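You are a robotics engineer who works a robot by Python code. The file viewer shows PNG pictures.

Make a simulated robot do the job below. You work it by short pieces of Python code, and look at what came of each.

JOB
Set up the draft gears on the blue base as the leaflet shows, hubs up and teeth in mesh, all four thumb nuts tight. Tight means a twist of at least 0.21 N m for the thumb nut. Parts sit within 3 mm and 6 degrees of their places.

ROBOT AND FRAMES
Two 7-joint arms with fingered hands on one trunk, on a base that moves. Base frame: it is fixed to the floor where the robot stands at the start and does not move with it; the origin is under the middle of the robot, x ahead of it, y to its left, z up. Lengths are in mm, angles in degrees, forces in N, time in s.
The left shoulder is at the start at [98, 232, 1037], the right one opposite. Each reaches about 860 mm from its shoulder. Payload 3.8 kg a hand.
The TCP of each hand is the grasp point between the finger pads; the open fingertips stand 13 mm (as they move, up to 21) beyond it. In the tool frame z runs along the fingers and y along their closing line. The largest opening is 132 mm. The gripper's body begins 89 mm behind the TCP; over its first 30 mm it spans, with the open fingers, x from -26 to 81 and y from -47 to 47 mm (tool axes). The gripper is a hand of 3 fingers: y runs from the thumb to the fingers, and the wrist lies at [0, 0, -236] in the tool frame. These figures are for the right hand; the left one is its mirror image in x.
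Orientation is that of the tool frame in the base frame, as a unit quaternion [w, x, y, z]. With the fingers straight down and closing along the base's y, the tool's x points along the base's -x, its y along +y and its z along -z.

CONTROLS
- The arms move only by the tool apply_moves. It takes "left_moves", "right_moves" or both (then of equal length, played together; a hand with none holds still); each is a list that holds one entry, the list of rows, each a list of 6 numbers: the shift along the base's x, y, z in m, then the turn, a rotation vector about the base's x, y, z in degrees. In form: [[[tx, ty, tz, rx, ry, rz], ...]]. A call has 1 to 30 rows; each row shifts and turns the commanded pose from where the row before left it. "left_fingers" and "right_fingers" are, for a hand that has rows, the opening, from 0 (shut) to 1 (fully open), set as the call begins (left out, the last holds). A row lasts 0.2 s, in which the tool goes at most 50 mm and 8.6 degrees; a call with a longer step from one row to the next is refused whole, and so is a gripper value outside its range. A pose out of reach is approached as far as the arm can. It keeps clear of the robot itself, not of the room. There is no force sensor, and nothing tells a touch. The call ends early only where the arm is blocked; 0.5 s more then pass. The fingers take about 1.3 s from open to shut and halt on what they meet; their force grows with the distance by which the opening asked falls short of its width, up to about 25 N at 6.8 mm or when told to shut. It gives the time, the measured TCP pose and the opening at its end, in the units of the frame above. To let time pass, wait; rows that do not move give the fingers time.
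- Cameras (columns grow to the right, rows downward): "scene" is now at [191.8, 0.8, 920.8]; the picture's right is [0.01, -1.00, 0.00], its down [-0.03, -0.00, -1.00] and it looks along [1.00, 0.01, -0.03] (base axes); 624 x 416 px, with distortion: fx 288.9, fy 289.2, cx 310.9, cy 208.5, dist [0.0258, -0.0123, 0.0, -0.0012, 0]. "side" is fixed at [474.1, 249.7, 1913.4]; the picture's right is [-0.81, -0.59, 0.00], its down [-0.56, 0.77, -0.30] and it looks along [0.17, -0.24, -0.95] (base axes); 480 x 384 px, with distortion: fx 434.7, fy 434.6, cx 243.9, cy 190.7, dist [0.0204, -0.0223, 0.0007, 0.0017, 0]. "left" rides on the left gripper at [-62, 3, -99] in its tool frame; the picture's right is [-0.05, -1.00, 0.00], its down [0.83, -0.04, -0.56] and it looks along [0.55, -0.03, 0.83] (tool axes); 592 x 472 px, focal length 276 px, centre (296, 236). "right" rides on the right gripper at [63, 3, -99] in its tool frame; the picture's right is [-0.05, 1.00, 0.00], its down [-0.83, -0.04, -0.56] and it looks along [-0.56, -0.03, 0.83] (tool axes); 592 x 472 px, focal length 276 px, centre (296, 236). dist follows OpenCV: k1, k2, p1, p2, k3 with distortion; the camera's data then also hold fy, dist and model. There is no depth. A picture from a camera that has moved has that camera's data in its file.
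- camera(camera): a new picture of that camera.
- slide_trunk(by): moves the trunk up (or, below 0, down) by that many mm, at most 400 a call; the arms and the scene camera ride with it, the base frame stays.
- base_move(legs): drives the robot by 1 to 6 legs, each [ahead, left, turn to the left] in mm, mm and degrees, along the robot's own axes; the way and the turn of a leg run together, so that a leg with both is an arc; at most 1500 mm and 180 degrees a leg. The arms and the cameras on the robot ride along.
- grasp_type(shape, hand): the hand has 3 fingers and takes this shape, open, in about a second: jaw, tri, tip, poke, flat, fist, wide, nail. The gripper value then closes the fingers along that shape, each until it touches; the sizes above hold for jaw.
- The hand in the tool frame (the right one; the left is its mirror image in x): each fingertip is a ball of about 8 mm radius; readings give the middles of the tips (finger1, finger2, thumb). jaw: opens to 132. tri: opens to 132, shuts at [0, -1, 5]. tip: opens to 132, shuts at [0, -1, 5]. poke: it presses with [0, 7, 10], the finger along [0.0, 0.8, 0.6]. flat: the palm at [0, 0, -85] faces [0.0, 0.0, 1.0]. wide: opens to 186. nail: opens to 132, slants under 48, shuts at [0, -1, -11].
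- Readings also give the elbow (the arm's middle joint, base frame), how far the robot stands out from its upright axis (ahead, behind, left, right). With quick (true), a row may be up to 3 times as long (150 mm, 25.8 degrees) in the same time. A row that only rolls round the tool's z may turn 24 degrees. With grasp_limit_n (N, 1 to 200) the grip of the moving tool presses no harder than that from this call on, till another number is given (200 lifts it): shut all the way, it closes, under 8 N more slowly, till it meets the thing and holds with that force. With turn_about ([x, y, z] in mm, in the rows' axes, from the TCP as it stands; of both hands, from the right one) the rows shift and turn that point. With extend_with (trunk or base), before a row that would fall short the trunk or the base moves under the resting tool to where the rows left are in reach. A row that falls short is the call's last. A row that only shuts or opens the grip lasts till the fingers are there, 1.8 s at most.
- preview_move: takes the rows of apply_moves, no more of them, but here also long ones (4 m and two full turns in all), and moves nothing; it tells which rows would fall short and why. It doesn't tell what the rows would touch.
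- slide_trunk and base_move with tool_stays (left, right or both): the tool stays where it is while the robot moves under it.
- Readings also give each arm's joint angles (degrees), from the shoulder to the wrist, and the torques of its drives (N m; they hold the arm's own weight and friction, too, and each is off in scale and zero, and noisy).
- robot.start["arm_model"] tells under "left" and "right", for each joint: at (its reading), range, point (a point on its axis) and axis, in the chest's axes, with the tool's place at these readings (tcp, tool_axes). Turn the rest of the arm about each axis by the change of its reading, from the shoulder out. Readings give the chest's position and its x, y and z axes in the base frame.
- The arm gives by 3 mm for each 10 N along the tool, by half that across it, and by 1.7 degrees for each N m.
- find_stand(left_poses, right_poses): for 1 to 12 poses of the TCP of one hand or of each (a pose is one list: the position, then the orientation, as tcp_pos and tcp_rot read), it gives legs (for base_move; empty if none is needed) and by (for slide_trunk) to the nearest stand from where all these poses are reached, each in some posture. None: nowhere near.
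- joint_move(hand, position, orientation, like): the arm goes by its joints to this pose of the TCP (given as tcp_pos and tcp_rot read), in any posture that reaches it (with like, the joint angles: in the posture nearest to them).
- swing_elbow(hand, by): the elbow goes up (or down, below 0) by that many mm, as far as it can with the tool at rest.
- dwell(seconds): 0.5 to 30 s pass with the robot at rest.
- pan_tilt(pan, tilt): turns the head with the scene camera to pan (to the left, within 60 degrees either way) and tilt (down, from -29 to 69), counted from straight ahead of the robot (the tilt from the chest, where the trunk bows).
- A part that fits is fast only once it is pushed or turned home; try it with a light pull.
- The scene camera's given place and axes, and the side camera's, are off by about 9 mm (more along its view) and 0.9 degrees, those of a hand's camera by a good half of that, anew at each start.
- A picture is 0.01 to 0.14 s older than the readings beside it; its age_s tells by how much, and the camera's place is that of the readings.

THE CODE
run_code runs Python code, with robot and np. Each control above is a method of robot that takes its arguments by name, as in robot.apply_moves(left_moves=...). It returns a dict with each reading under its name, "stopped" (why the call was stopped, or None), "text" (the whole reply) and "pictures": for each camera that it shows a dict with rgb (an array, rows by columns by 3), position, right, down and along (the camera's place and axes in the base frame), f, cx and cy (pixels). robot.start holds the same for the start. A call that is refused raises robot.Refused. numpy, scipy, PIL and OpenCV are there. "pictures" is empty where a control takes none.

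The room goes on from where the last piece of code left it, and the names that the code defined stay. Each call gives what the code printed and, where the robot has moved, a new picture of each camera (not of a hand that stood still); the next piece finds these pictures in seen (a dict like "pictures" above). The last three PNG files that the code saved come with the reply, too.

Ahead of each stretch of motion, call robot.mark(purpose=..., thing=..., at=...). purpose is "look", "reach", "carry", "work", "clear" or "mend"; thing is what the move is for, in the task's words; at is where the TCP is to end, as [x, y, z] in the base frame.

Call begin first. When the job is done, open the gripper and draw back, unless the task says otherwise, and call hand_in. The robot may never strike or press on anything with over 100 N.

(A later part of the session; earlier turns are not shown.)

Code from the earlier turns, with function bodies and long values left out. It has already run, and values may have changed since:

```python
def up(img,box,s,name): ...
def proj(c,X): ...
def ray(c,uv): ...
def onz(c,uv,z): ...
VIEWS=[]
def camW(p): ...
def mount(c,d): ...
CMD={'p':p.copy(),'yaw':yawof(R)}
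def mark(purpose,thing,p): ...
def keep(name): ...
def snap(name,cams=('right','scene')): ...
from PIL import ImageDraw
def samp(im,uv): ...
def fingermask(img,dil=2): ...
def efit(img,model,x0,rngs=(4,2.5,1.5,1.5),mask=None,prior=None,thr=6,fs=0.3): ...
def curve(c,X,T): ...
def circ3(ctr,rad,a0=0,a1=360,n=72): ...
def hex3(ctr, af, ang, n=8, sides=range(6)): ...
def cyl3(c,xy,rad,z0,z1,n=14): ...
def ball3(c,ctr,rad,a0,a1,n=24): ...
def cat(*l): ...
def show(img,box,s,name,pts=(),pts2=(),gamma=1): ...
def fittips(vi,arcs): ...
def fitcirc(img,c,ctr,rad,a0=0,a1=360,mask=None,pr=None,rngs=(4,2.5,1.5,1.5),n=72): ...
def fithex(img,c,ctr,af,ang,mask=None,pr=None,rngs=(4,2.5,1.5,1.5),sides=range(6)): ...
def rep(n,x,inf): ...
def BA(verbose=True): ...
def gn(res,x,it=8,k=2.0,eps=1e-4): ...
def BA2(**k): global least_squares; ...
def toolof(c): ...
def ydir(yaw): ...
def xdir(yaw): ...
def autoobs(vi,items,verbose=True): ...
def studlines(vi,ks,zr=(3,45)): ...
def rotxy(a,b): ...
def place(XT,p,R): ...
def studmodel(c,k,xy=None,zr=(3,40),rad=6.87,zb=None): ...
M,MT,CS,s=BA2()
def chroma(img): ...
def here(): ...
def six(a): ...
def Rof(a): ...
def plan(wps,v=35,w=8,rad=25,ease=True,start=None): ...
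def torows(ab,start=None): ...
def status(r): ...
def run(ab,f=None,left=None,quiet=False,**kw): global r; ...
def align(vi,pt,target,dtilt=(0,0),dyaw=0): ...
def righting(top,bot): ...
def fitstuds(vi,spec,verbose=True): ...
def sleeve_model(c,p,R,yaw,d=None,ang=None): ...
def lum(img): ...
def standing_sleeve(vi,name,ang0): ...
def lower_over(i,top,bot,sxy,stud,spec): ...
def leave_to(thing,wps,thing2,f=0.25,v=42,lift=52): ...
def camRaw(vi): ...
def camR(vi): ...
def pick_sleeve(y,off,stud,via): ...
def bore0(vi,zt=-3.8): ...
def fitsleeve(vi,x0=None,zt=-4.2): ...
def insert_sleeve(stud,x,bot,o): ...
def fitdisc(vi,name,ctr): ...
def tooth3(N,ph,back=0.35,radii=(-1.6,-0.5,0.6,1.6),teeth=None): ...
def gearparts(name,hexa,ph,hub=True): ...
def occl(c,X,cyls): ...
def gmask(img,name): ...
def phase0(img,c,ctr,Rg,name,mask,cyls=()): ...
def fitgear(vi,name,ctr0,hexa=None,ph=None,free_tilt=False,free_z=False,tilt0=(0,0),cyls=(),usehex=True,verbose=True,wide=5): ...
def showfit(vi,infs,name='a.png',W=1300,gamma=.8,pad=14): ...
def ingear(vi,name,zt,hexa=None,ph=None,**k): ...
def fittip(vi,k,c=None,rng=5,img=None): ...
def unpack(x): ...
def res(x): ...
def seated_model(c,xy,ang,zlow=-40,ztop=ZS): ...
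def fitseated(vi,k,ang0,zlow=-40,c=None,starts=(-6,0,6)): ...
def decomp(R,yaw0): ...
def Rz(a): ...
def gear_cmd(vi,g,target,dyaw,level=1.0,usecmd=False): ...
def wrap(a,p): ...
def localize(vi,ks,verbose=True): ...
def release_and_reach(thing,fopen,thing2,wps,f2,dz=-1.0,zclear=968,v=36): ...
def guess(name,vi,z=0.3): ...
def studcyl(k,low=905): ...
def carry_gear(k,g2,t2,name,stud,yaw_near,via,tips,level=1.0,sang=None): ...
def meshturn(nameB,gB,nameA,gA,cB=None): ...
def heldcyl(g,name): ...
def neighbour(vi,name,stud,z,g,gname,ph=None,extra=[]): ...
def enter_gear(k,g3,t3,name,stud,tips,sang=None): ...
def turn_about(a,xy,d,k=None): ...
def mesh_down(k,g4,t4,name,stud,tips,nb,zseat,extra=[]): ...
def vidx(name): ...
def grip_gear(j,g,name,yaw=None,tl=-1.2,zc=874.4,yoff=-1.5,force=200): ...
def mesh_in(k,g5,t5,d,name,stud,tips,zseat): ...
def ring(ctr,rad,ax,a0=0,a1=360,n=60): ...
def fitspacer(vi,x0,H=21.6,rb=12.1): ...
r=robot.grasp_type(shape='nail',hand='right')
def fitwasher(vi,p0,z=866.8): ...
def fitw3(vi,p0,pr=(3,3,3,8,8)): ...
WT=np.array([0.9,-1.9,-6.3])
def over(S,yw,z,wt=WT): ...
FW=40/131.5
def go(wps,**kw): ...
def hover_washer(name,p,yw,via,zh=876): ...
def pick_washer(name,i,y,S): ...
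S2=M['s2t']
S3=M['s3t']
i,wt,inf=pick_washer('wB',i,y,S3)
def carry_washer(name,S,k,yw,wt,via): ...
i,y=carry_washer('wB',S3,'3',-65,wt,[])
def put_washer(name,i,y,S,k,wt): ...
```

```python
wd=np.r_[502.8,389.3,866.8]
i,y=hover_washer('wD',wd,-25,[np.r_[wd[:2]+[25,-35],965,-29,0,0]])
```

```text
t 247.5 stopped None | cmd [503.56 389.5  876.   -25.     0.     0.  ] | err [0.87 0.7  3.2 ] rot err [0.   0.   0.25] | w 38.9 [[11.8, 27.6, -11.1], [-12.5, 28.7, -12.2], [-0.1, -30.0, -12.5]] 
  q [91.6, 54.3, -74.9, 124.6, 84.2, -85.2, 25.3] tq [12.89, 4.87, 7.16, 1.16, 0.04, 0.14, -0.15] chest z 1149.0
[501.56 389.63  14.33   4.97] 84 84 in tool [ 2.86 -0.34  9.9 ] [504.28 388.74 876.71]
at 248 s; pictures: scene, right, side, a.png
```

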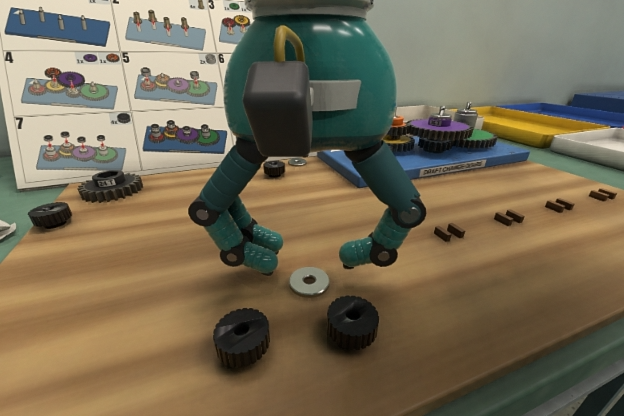

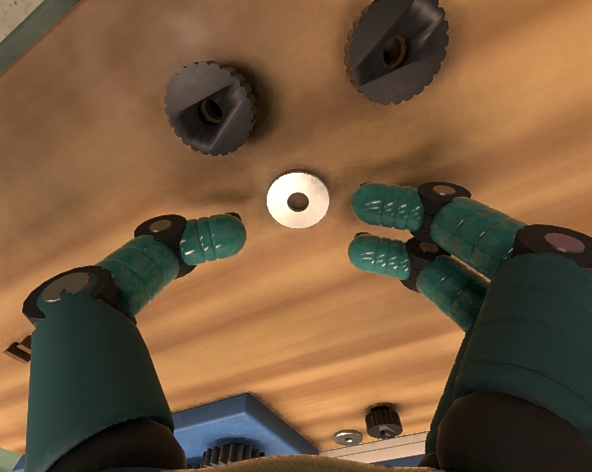

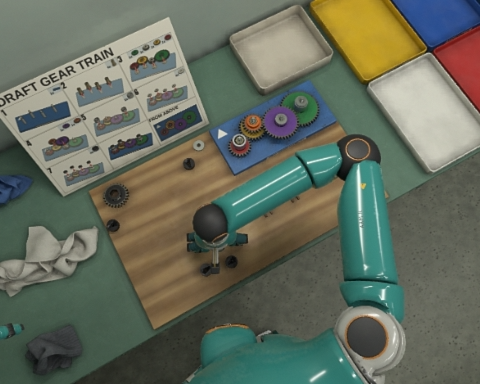

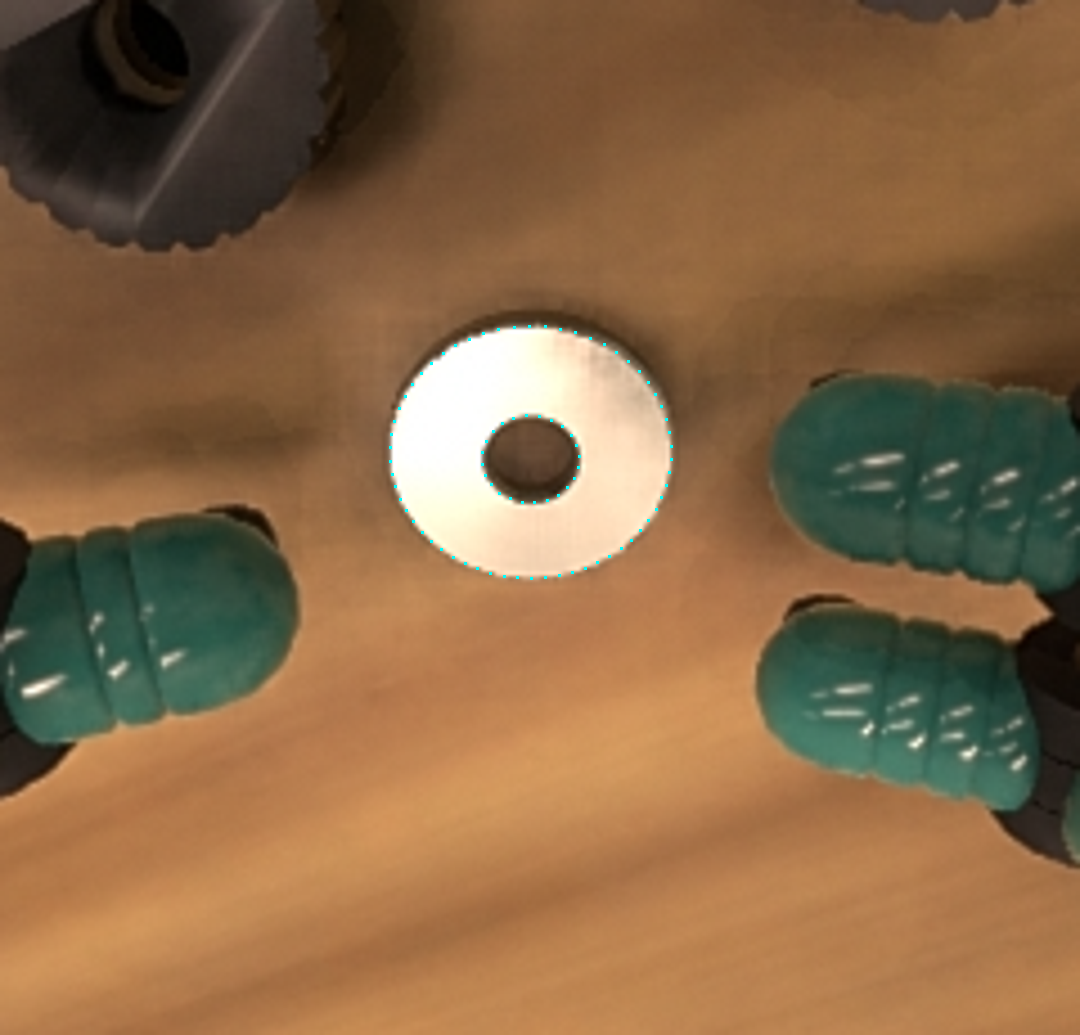

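```python
def pick_washer(name,i,y,S,z=858.8):
    pT=toolof(camR(i))[0]; yw=CMD['yaw']
    g=np.r_[here()[:2]+(y[:2]-pT[:2])+0.5*ydir(yw)[:2]-0.3*xdir(yw)[:2],z,yw,0,0]
    mark('reach','washer',g)
    run([g+[0,0,z,0,0,0] for z in (10,4.5,1.5,0)])
    j=snap('down '+name); y2,inf=fitwasher(j,y); pT,RT=toolof(camR(j)); print('down',y2,RT.T@(np.r_[y2[:2],866.8]-pT))
    run([here()]*3,f=0,grasp_limit_n=5)
    snap('grip '+name)
    assert 15<r['right_width']<23
    mark('carry','washer',np.r_[S[:2],930])
    a=here(); run([a+[0,0,z,0,0,0] for z in (2,7,15,23,31)])
    i=snap('lift '+name)
    pT,RT=toolof(camR(i)); y,inf=fitw3(i,pT+RT@WT,pr=(3,3,.1,8,8)); wt=RT.T@(y[:3]-pT); print(y,inf['inl'],inf['n'],wt)
    show(VIEWS[i][1]['right']['rgb'],(220,160,390,300),7,'a.png',[inf['p']])
    return i,wt,inf
i,wt,inf=pick_washer('wD',i,y,S2,z=857.9)
up(VIEWS[vidx('grip wD')][1]['scene']['rgb'],(190,220,410,380),5.5,'b.png')
```

```text
t 248.5 stopped None | cmd [501.32 390.72 857.9  -25.     0.     0.  ] | err [ 0.25 -0.32  0.  ] rot err [0.   0.   0.25] | w 38.9 [[11.8, 27.6, -11.1], [-12.5, 28.7, -12.2], [-0.1, -30.0, -12.5]] 
  q [89.8, 53.3, -76.2, 124.1, 81.3, -84.0, 25.6] tq [11.95, 4.31, 5.88, 0.82, -0.02, 0.09, -0.09] chest z 1149.0
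down [501.3  390.48  14.31   5.03] [ 0.74 -1.14 -8.44]
t 249.6 stopped None | cmd [501.32 390.72 857.9  -25.     0.     0.  ] | err [ 0.2  -0.68  0.2 ] rot err [-0.11 -0.11  0.25] | w 20.4 [[11.6, 15.8, -9.6], [-12.2, 17.0, -10.3], [0.2, -21.0, -11.2]] 
  q [89.8, 53.3, -76.3, 124.1, 81.4, -84.1, 25.6] tq [12.99, 4.1, 6.39, 0.75, 0.11, 0.17, -0.15] chest z 1149.0
t 251.1 stopped None | cmd [501.32 390.72 888.9  -25.     0.     0.  ] | err [ 0.12 -0.27  1.  ] rot err [ 0.   -0.11  0.25] | w 19.2 [[12.0, 15.9, -10.6], [-12.0, 16.2, -11.2], [0.0, -21.2, -12.5]] 
  q [93.5, 54.8, -74.5, 125.3, 86.2, -85.5, 25.8] tq [13.71, 4.1, 6.91, 0.48, 0.17, 0.01, -0.12] chest z 1148.4
[500.96 389.43 896.25   3.9   -3.25   5.11] 80 81 [-0.31 -1.27 -7.11]
at 251 s; pictures: scene, right, side, a.png, b.png
```

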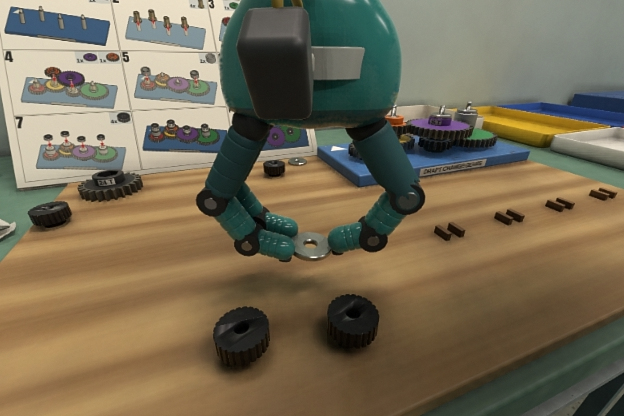

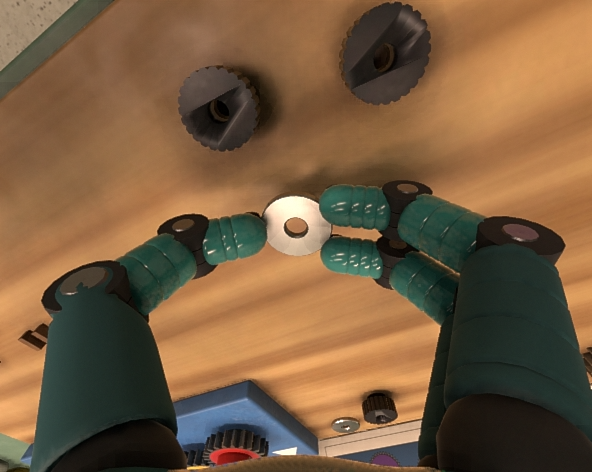

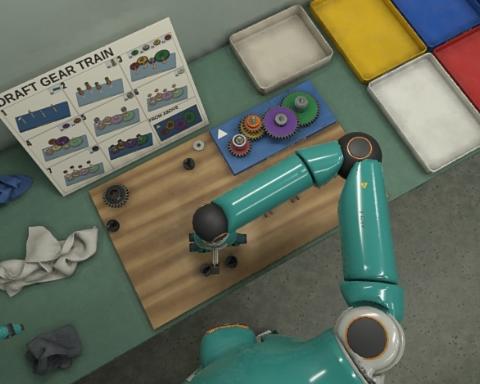

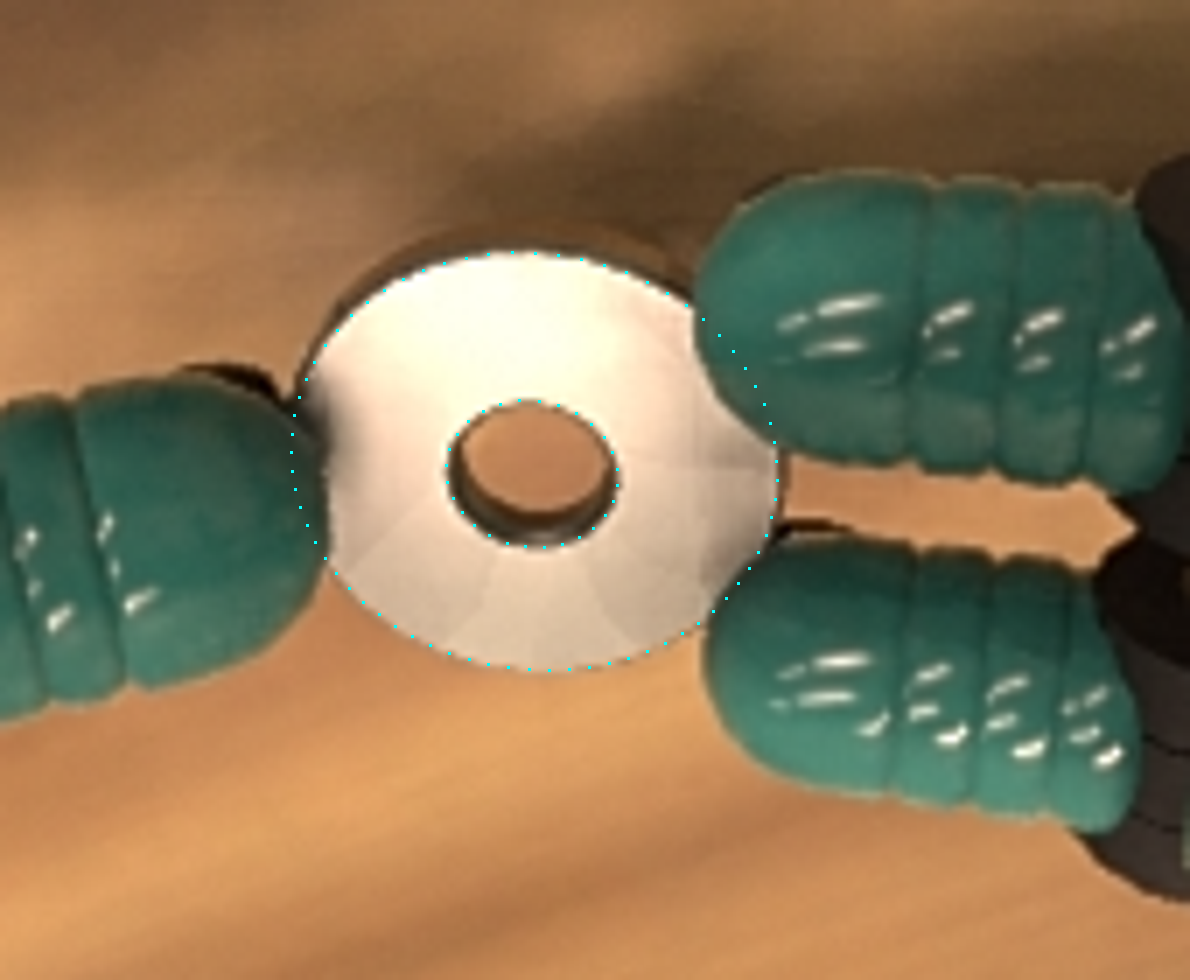

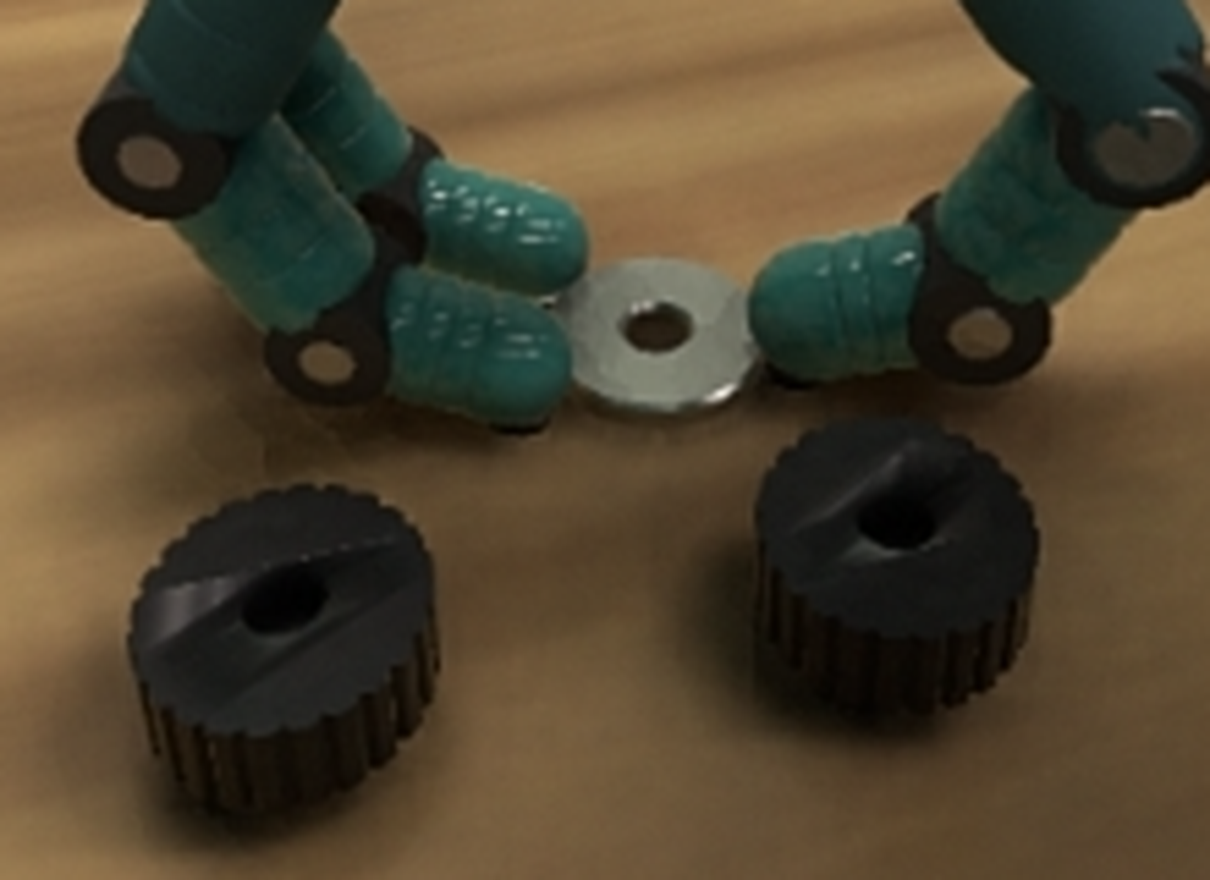

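```python
def carry_washer(name,S,k,yw,wt,via,tilt=(0,0)):
    hov=np.r_[0,0,0,yw,tilt]; hov[:3]=np.r_[S[:2],956.4]-Rof(hov)@wt; a=here()
    go(via+[hov+[0,0,21,0,0,0],hov],v=30,w=7.5,rad=18)
    i=snap(name+' over s'+k)
    localize(i,[q for q in '1234' if q!=k])
    pT,RT=toolof(camR(i)); y,inf=fitw3(i,pT+RT@wt,pr=(3,3,.1,8,8)); print(y,inf['inl'],inf['n'],RT.T@(y[:3]-pT),S)
    c=camR(i)
    show(VIEWS[i][1]['right']['rgb'],(220,150,390,300),7,'a.png',[inf['p']],[proj(c,circ3(S,3)[0]),proj(c,circ3([*S[:2],931],15.3)[0])])
    return i,y
wt=np.array([-0.5,-1.27,-6.8])
i,y=carry_washer('wD',S2,'2',-65,wt,[np.r_[530,362,950,-30,0,0],np.r_[620,275,975,-47,-.3,1.8]],tilt=(-0.6,3.5))
```

```text
t 254.4 stopped None | cmd [727.78 170.58 949.55 -65.    -0.6    3.5 ] | err [-1.09  0.49  1.05] rot err [ 0.04 -0.01  0.14] | w 19.1 [[12.0, 15.9, -10.6], [-12.0, 16.2, -11.2], [0.0, -21.2, -12.5]] 
  q [96.1, 61.1, -70.8, 65.7, 94.4, -94.6, 1.0] tq [16.26, 7.21, 6.69, 0.38, 0.04, 0.1, -0.08] chest z 1148.5
  tip 1 [0.87 1.11] 2.97 40 40 True
  tip 3 [1.36 1.  ] 3.05 40 40 True
  tip 4 [1.52 0.74] 2.97 28 32 True
  camera shift [-0.88 -1.15 -0.15  0.    0.01 -0.17] true-cmd [-0.85 -1.24  0.32]
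[726.5  168.37 956.74   0.11  -2.16   5.16] 61 64 [-0.6  -1.2  -6.83] [727.26 169.66 948.41]
at 254 s; pictures: scene, right, side, a.png
```

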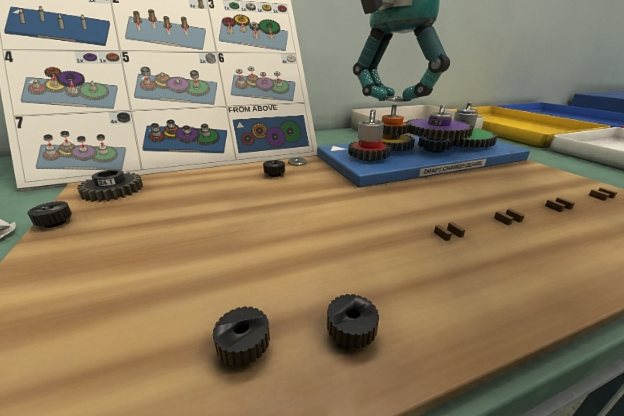

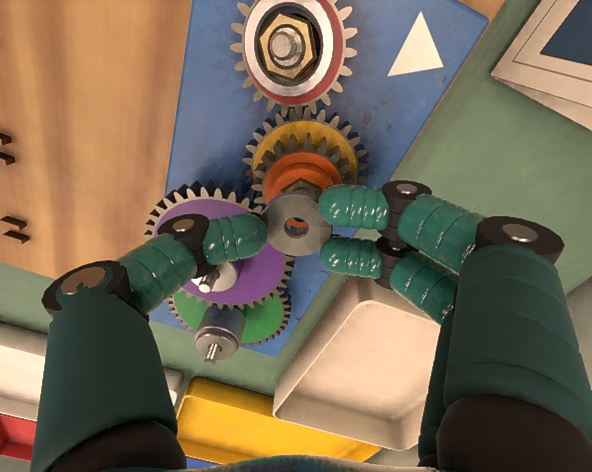

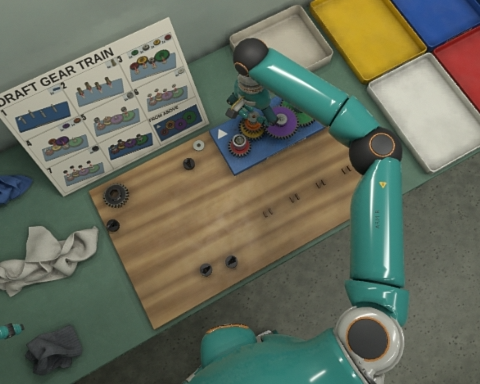

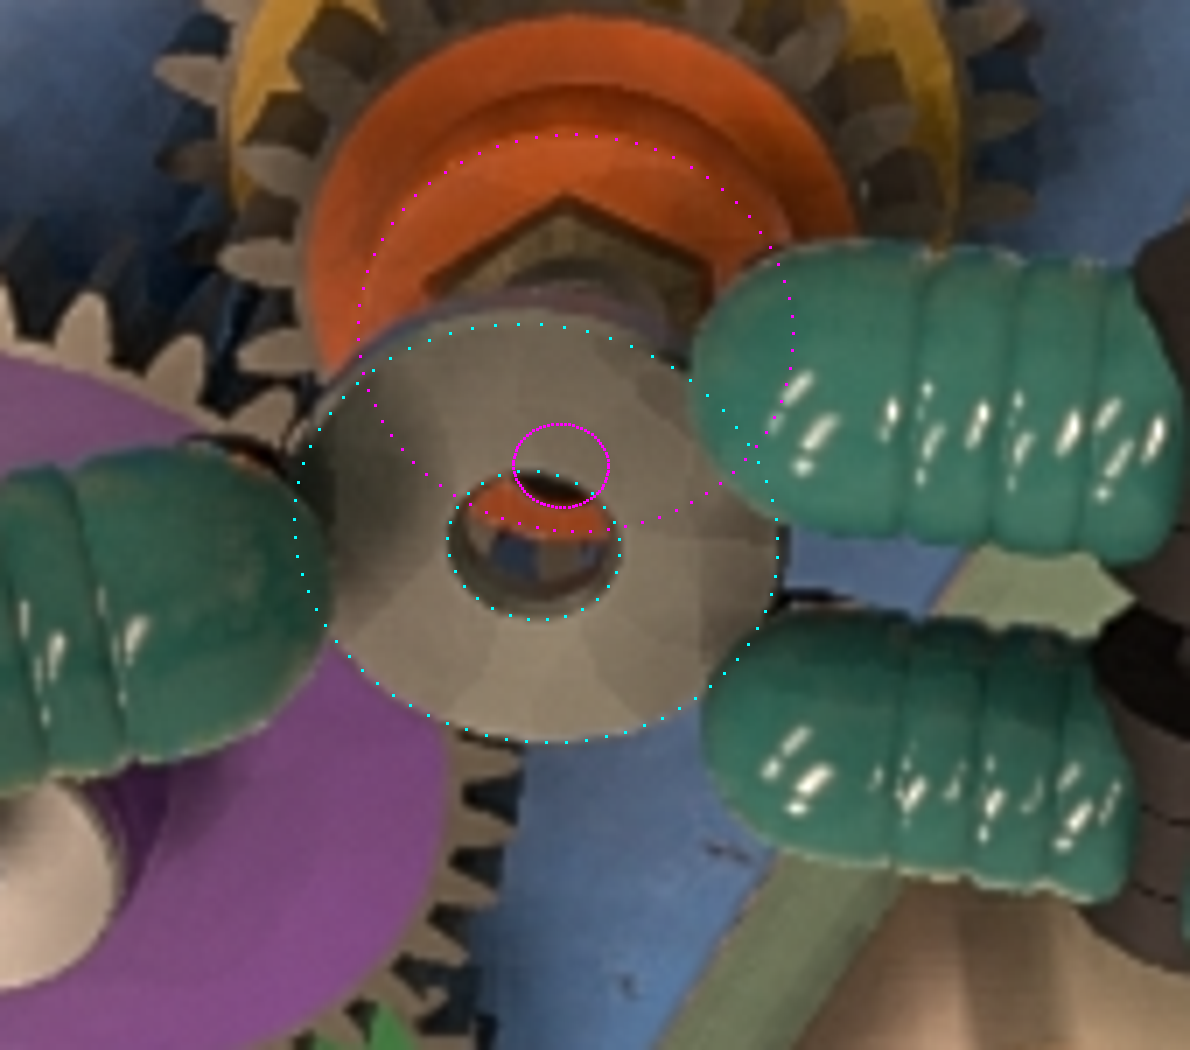

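```python
put_washer('wD',i,y,S2,'2',wt)
```

```text
t 256.1 stopped None | cmd [728.54 171.88 939.61 -65.    -0.6    3.5 ] | err [ 1.03 -0.34  1.69] rot err [-0.07  0.03  0.06] | w 18.4 [[12.0, 15.9, -10.6], [-12.0, 16.2, -11.2], [0.0, -21.2, -12.5]] 
  q [95.3, 60.4, -70.9, 65.0, 93.9, -93.8, 0.8] tq [17.53, 5.47, 7.08, 0.14, 0.11, 0.57, -0.18] chest z 1148.5
  tip 1 [0.38 0.62] 2.96 40 40 True
  tip 2 [0.32 0.81] 2.99 40 40 True
  tip 3 [0.38 1.07] 3.09 40 40 True
  tip 4 [0.42 1.05] 2.85 40 40 True
  camera shift [-0.32 -0.62  0.29  0.    0.01 -0.02] true-cmd [-0.19 -1.8   0.68]
[727.99 169.11 947.16   1.67   0.13   5.12] 60 63 [-0.62 -1.14 -6.83] [727.26 169.66 948.41]
t 257.1 stopped None | cmd [728.03 172.27 928.75 -65.    -0.6    3.5 ] | err [ 1.27 -1.08  1.25] rot err [-0.11 -0.07  0.14] | w 18.3 [[12.1, 14.2, -10.3], [-12.0, 16.2, -11.2], [0.0, -21.2, -12.5]] 
  q [95.6, 60.7, -73.3, 65.6, 95.0, -91.8, 1.0] tq [16.56, 4.8, 7.14, 0.65, 0.6, 0.51, -0.16] chest z 1147.9
seated [727.61 169.58  14.51   5.15] 63 69
at 259 s; pictures: scene, right, side, c.png, a.png, b.png
```

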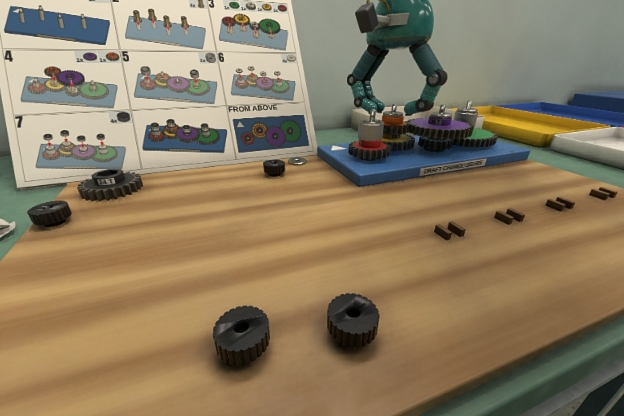

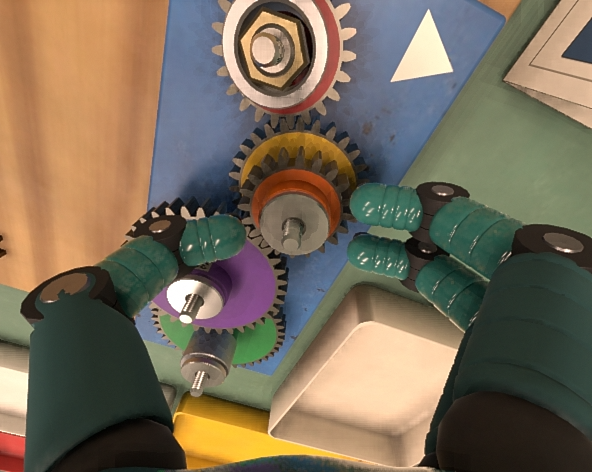

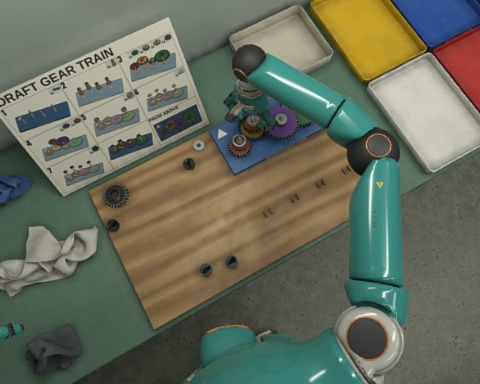

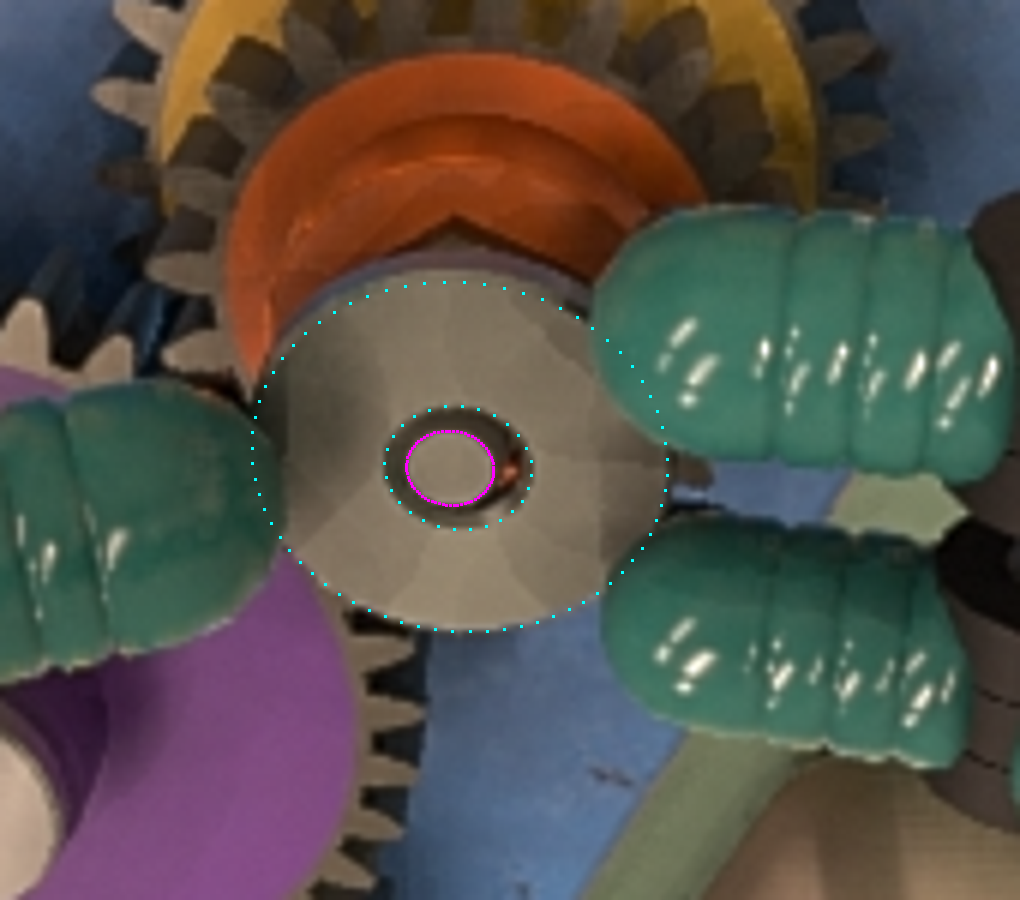

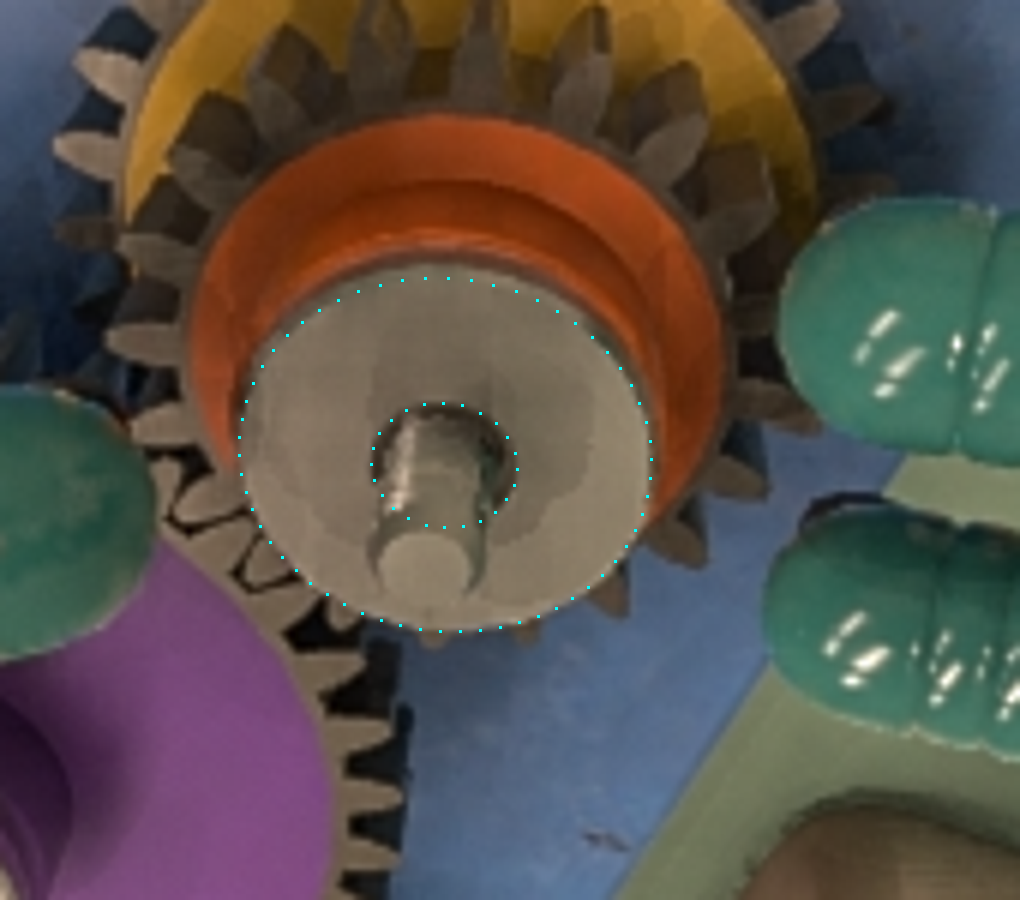

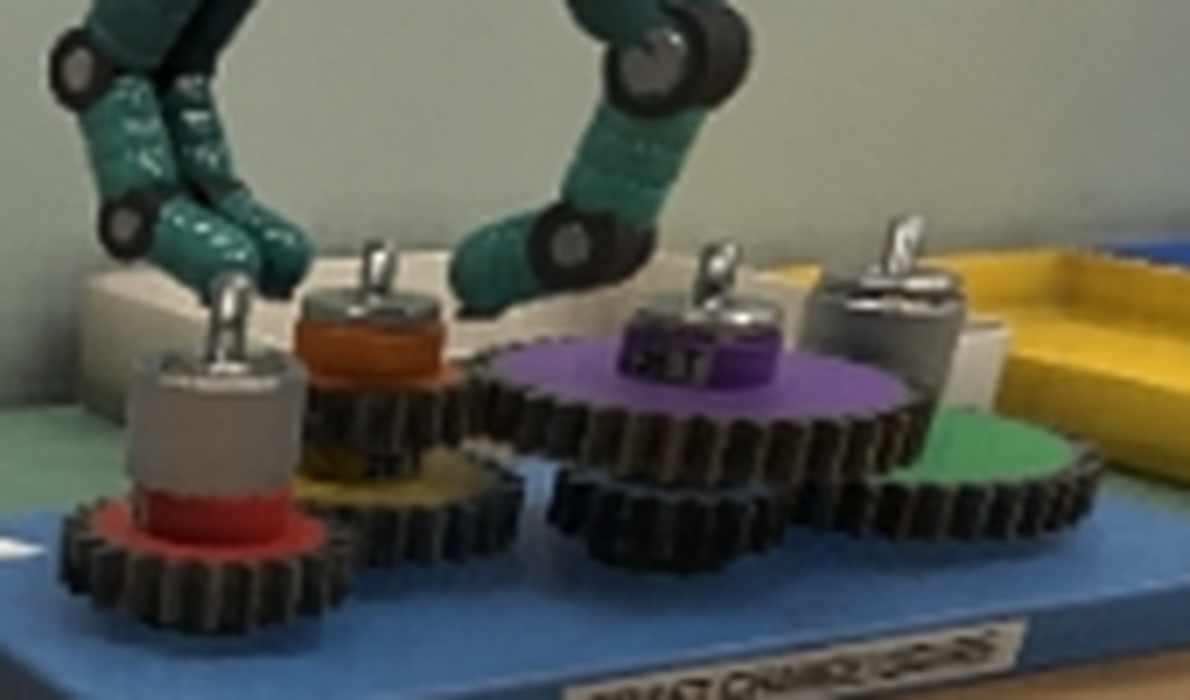

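```python
print(MT.keys())
def camS(vi): return mount(camW(VIEWS[vi][1]['scene']),MT['scene'])
def tri(obs):
    A=np.zeros((3,3)); b=np.zeros(3)
    for c,uv in obs:
        d=ray(c,np.array([uv],float))[0]; d/=np.linalg.norm(d); P=np.eye(3)-np.outer(d,d); A+=P; b+=P@c['t']
    X=np.linalg.solve(A,b); return X,[np.round(proj(c,X)[0]-uv,1) for c,uv in obs]
k=vidx('hover wD'); cs=camS(k); cr=camR(k); pT,RT=toolof(cr)
for n_,a_,b_ in (('fDIP',(231,257),(445,189)),('fPIP',(203,212),(565,241)),('tDIP',(384,257),(158,224)),('tPIP',(412,212),(65,287))):
    X,res=tri([(cs,a_),(cr,b_)]); print(n_,RT.T@(X-pT),res)
def grid(img,box,s,name,step=10):
    im=show(img,box,s,None); d=ImageDraw.Draw(im)
    for u in range(box[0]+(-box[0])%step,box[2],step): d.line([((u-box[0])*s,0),((u-box[0])*s,8)],fill=(255,0,0)); d.text(((u-box[0])*s+2,8),str(u),fill=(255,0,0))
    for v in range(box[1]+(-box[1])%step,box[3],step): d.line([(0,(v-box[1])*s),(8,(v-box[1])*s)],fill=(255,0,0)); d.text((9,(v-box[1])*s-4),str(v),fill=(255,0,0))
    im.save(name)
k1=vidx('spB over s1'); k2=vidx('released wD')
grid(VIEWS[k2][1]['scene']['rgb'],(210,70,340,180),9,'a.png')
grid(VIEWS[k1][1]['right']['rgb'],(432,0,592,240),5,'b.png')
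grid(VIEWS[vidx('wD over s2')][1]['right']['rgb'],(472,0,592,150),7,'c.png')
```

```text
dict_keys(['scene', 'side', 'right'])
fDIP [ 22.34  47.36 -23.41] [array([0.6, 0.3]), array([1.3, 0.2])]
fPIP [ 23.83  58.97 -55.39] [array([0.9, 1.1]), array([4.4, 2.1])]
tDIP [ 12.67 -49.11 -21.57] [array([ 0., -0.]), array([ 0.1, -0. ])]
tPIP [ 12.78 -60.69 -53.77] [array([-1.2,  1.9]), array([-4.5,  4.2])]
at 259 s; pictures: a.png, b.png, c.png
```

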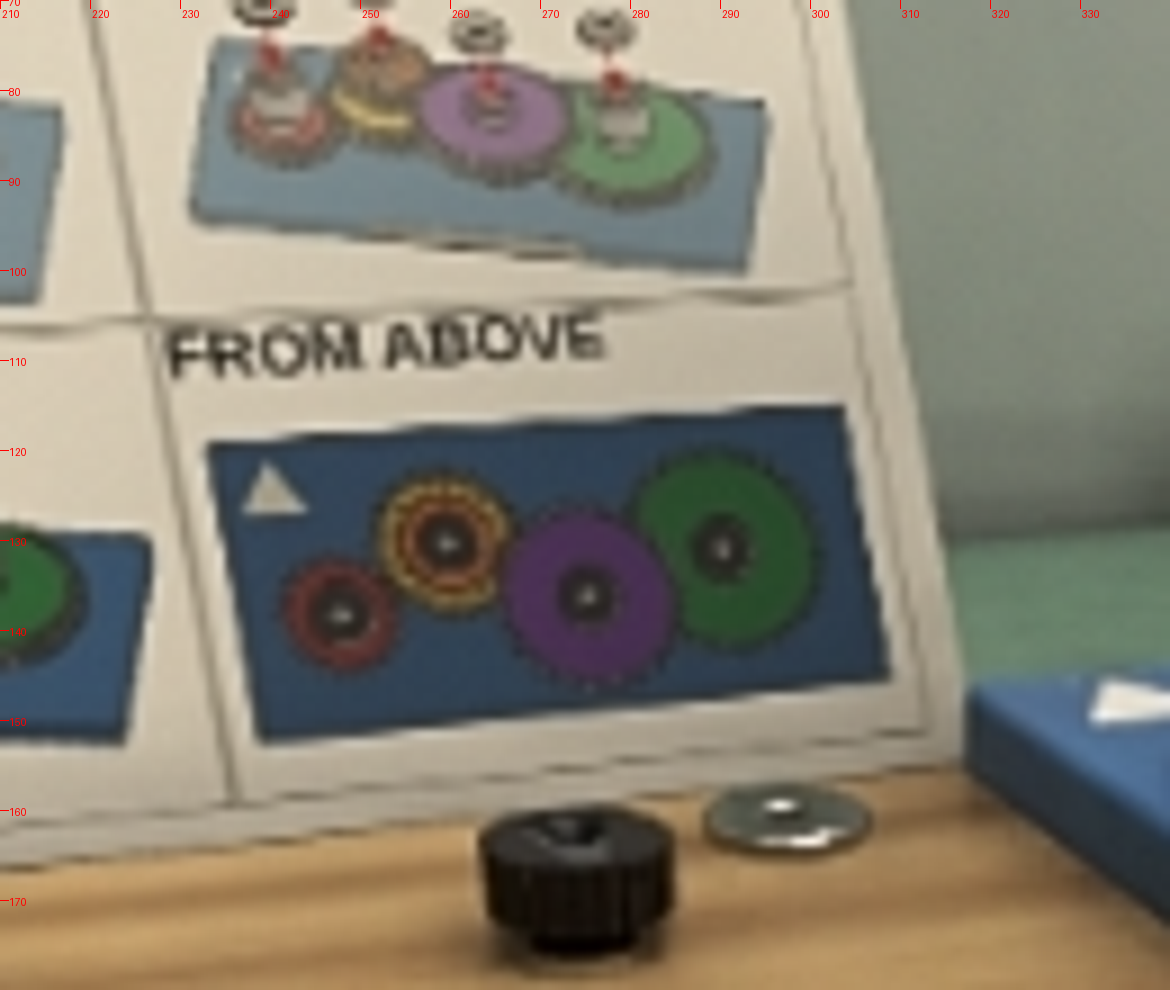

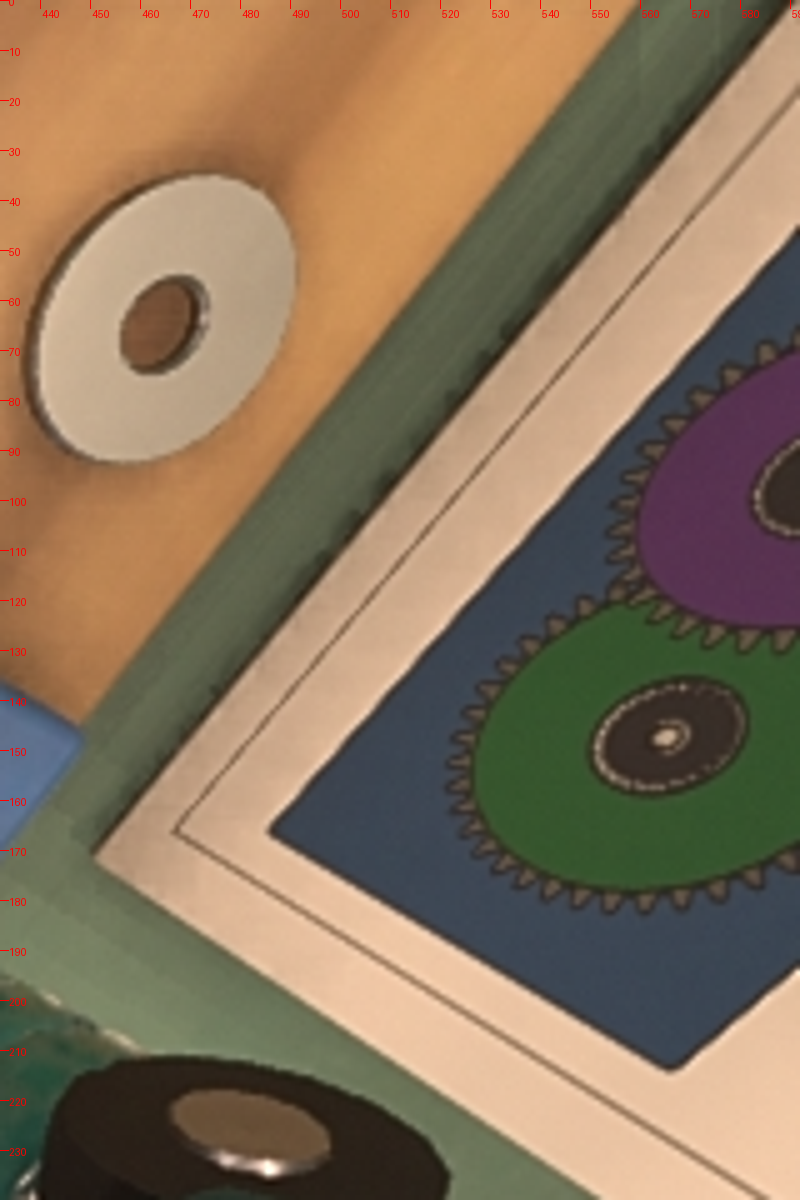

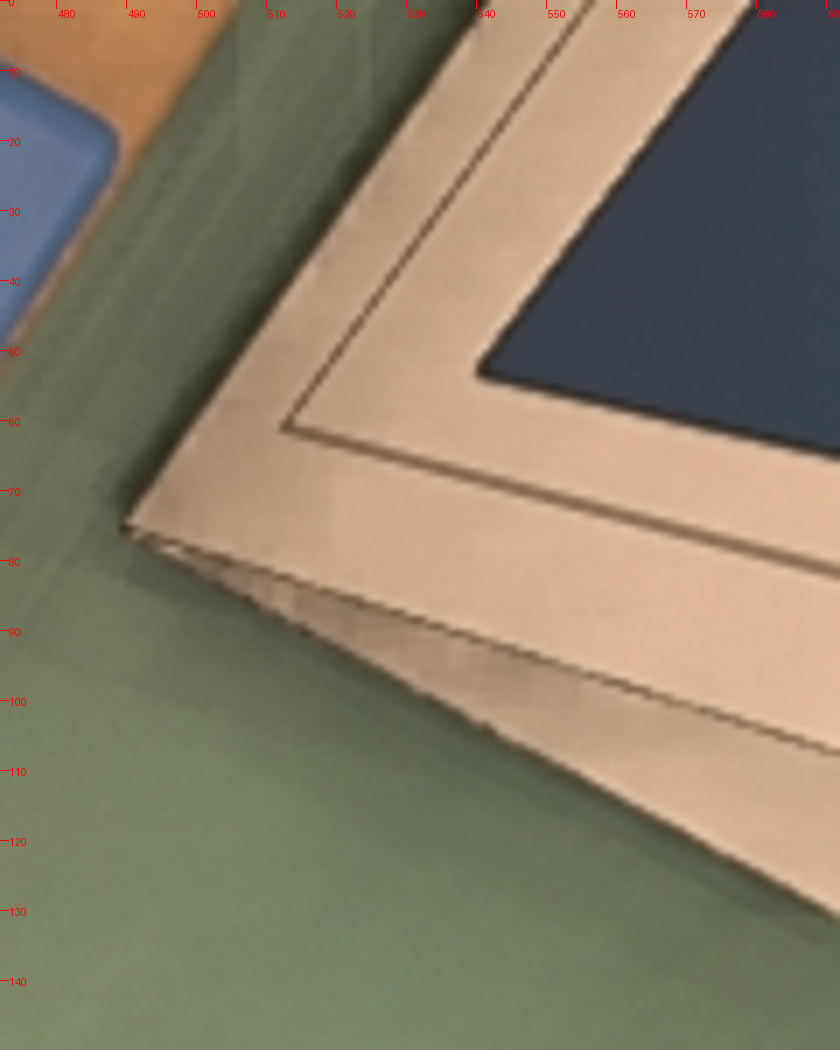

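```python
cs=camS(k2); c1=camR(k1); c3=camR(vidx('wD over s2'))
LP=[]
for n_,obs in (('blue BR',[(cs,(210+890/9,70+680/9)),(c1,(432+270/5,831/5)),(c3,(472+477/7,375/7))]),
               ('frame BR',[(cs,(210+930/9,70+730/9)),(c1,(432+174/5,831/5)),(c3,(472+285/7,427/7))]),
               ('blue TR',[(cs,(210+844/9,70+405/9)),(c1,(432+672/5,1072/5))]),
               ('green c',[(cs,(210+722/9,70+549/9)),(c1,(432+666/5,737/5))]),
               ('corner',[(c1,(432+94/5,855/5)),(c3,(472+124/7,526/7))])):
    X,res=tri(obs); print(n_,X,res); LP.append(X)
print('foot',onz(c1,np.array([[432+790/5,2/5],[432+94/5,855/5]]),LP[-1][2]))
print('board edge',onz(c1,np.array([[432+638/5,2/5],[432+82/5,735/5]]),863))
LP=np.array(LP); print('lean',np.degrees(np.arctan2(LP[2,0]-LP[0,0],LP[2,2]-LP[0,2])))
```

```text
blue BR [817.44 271.41 871.47] [array([-0.5, -0.2]), array([-0.9,  0.5]), array([-1. ,  0.4])]
frame BR [811.86 265.23 862.48] [array([-0.6, -0.2]), array([-0.8,  0.3]), array([-1.2,  0.7])]
blue TR [844.27 270.99 918.67] [array([-0.6, -0.3]), array([-2.6,  0.5])]
green c [830.86 300.34 895.93] [array([-0.3, -0.2]), array([-1.5,  0.5])]
corner [810.12 256.9  853.75] [array([-0.1,  0. ]), array([ 0.2, -0. ])]
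foot [[809.37 368.77 853.75]
 [810.2  256.94 853.75]]
board edge [[788.14 357.54 863.  ]
 [789.72 270.63 863.  ]]
lean 29.610147721538528
at 259 s; pictures: none, as the robot has not moved
```

```python
wc=M['wC2']; yw=-90
hv=np.r_[wc[:2]-3.5*ydir(yw)[:2]-0.3*xdir(yw)[:2],880,yw,0,0]
a=here(); b=a.copy(); b[2]=955
run(plan([b],v=26,ease=False),quiet=True)
mark('reach','washer',hv)
go([np.r_[a[:2],974,a[3],0,0],np.r_[hv[:2]+[-6,-12],972,-88,0,0],hv+[-1,0,50,0,0,0],hv],v=32,rad=18,f=35/131.5)
i=snap('hover wC'); localize(i,'1234'); y,inf=fitwasher(i,wc); pT,RT=toolof(camR(i))
print(y,inf['inl'],inf['n'],'in tool',RT.T@(np.r_[y[:2],866.8]-pT),pT)
show(VIEWS[i][1]['right']['rgb'],(180,100,480,330),4,'a.png',[inf['p']])
up(VIEWS[i][1]['scene']['rgb'],(220,60,370,190),7,'b.png')
```

```text
t 261.5 stopped None | cmd [758.69 311.57 880.   -90.     0.     0.  ] | err [0.88 3.34 1.2 ] rot err [-0.16 -0.04 -0.02] | w 34.2 [[12.5, 25.9, -9.9], [-11.9, 25.2, -9.9], [-0.2, -26.7, -11.8]] 
  q [96.9, 42.3, -75.4, 58.5, 90.6, -85.0, 36.8] tq [18.02, 5.81, 6.35, 0.26, 0.02, 0.17, -0.16] chest z 1148.0
  tip 1 [-1. -1.] 3.0 0 0 False
  tip 2 [-1. -1.] 3.0 0 0 False
  tip 3 [-1. -1.] 3.0 0 0 False
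  tip 4 [-1. -1.] 3.0 0 0 False
[762.95 312.96  14.42   5.08] 71 76 in tool [-1.19  2.35 13.51] [760.59 314.14 880.31]
at 261 s; pictures: scene, right, side, a.png, b.png
```

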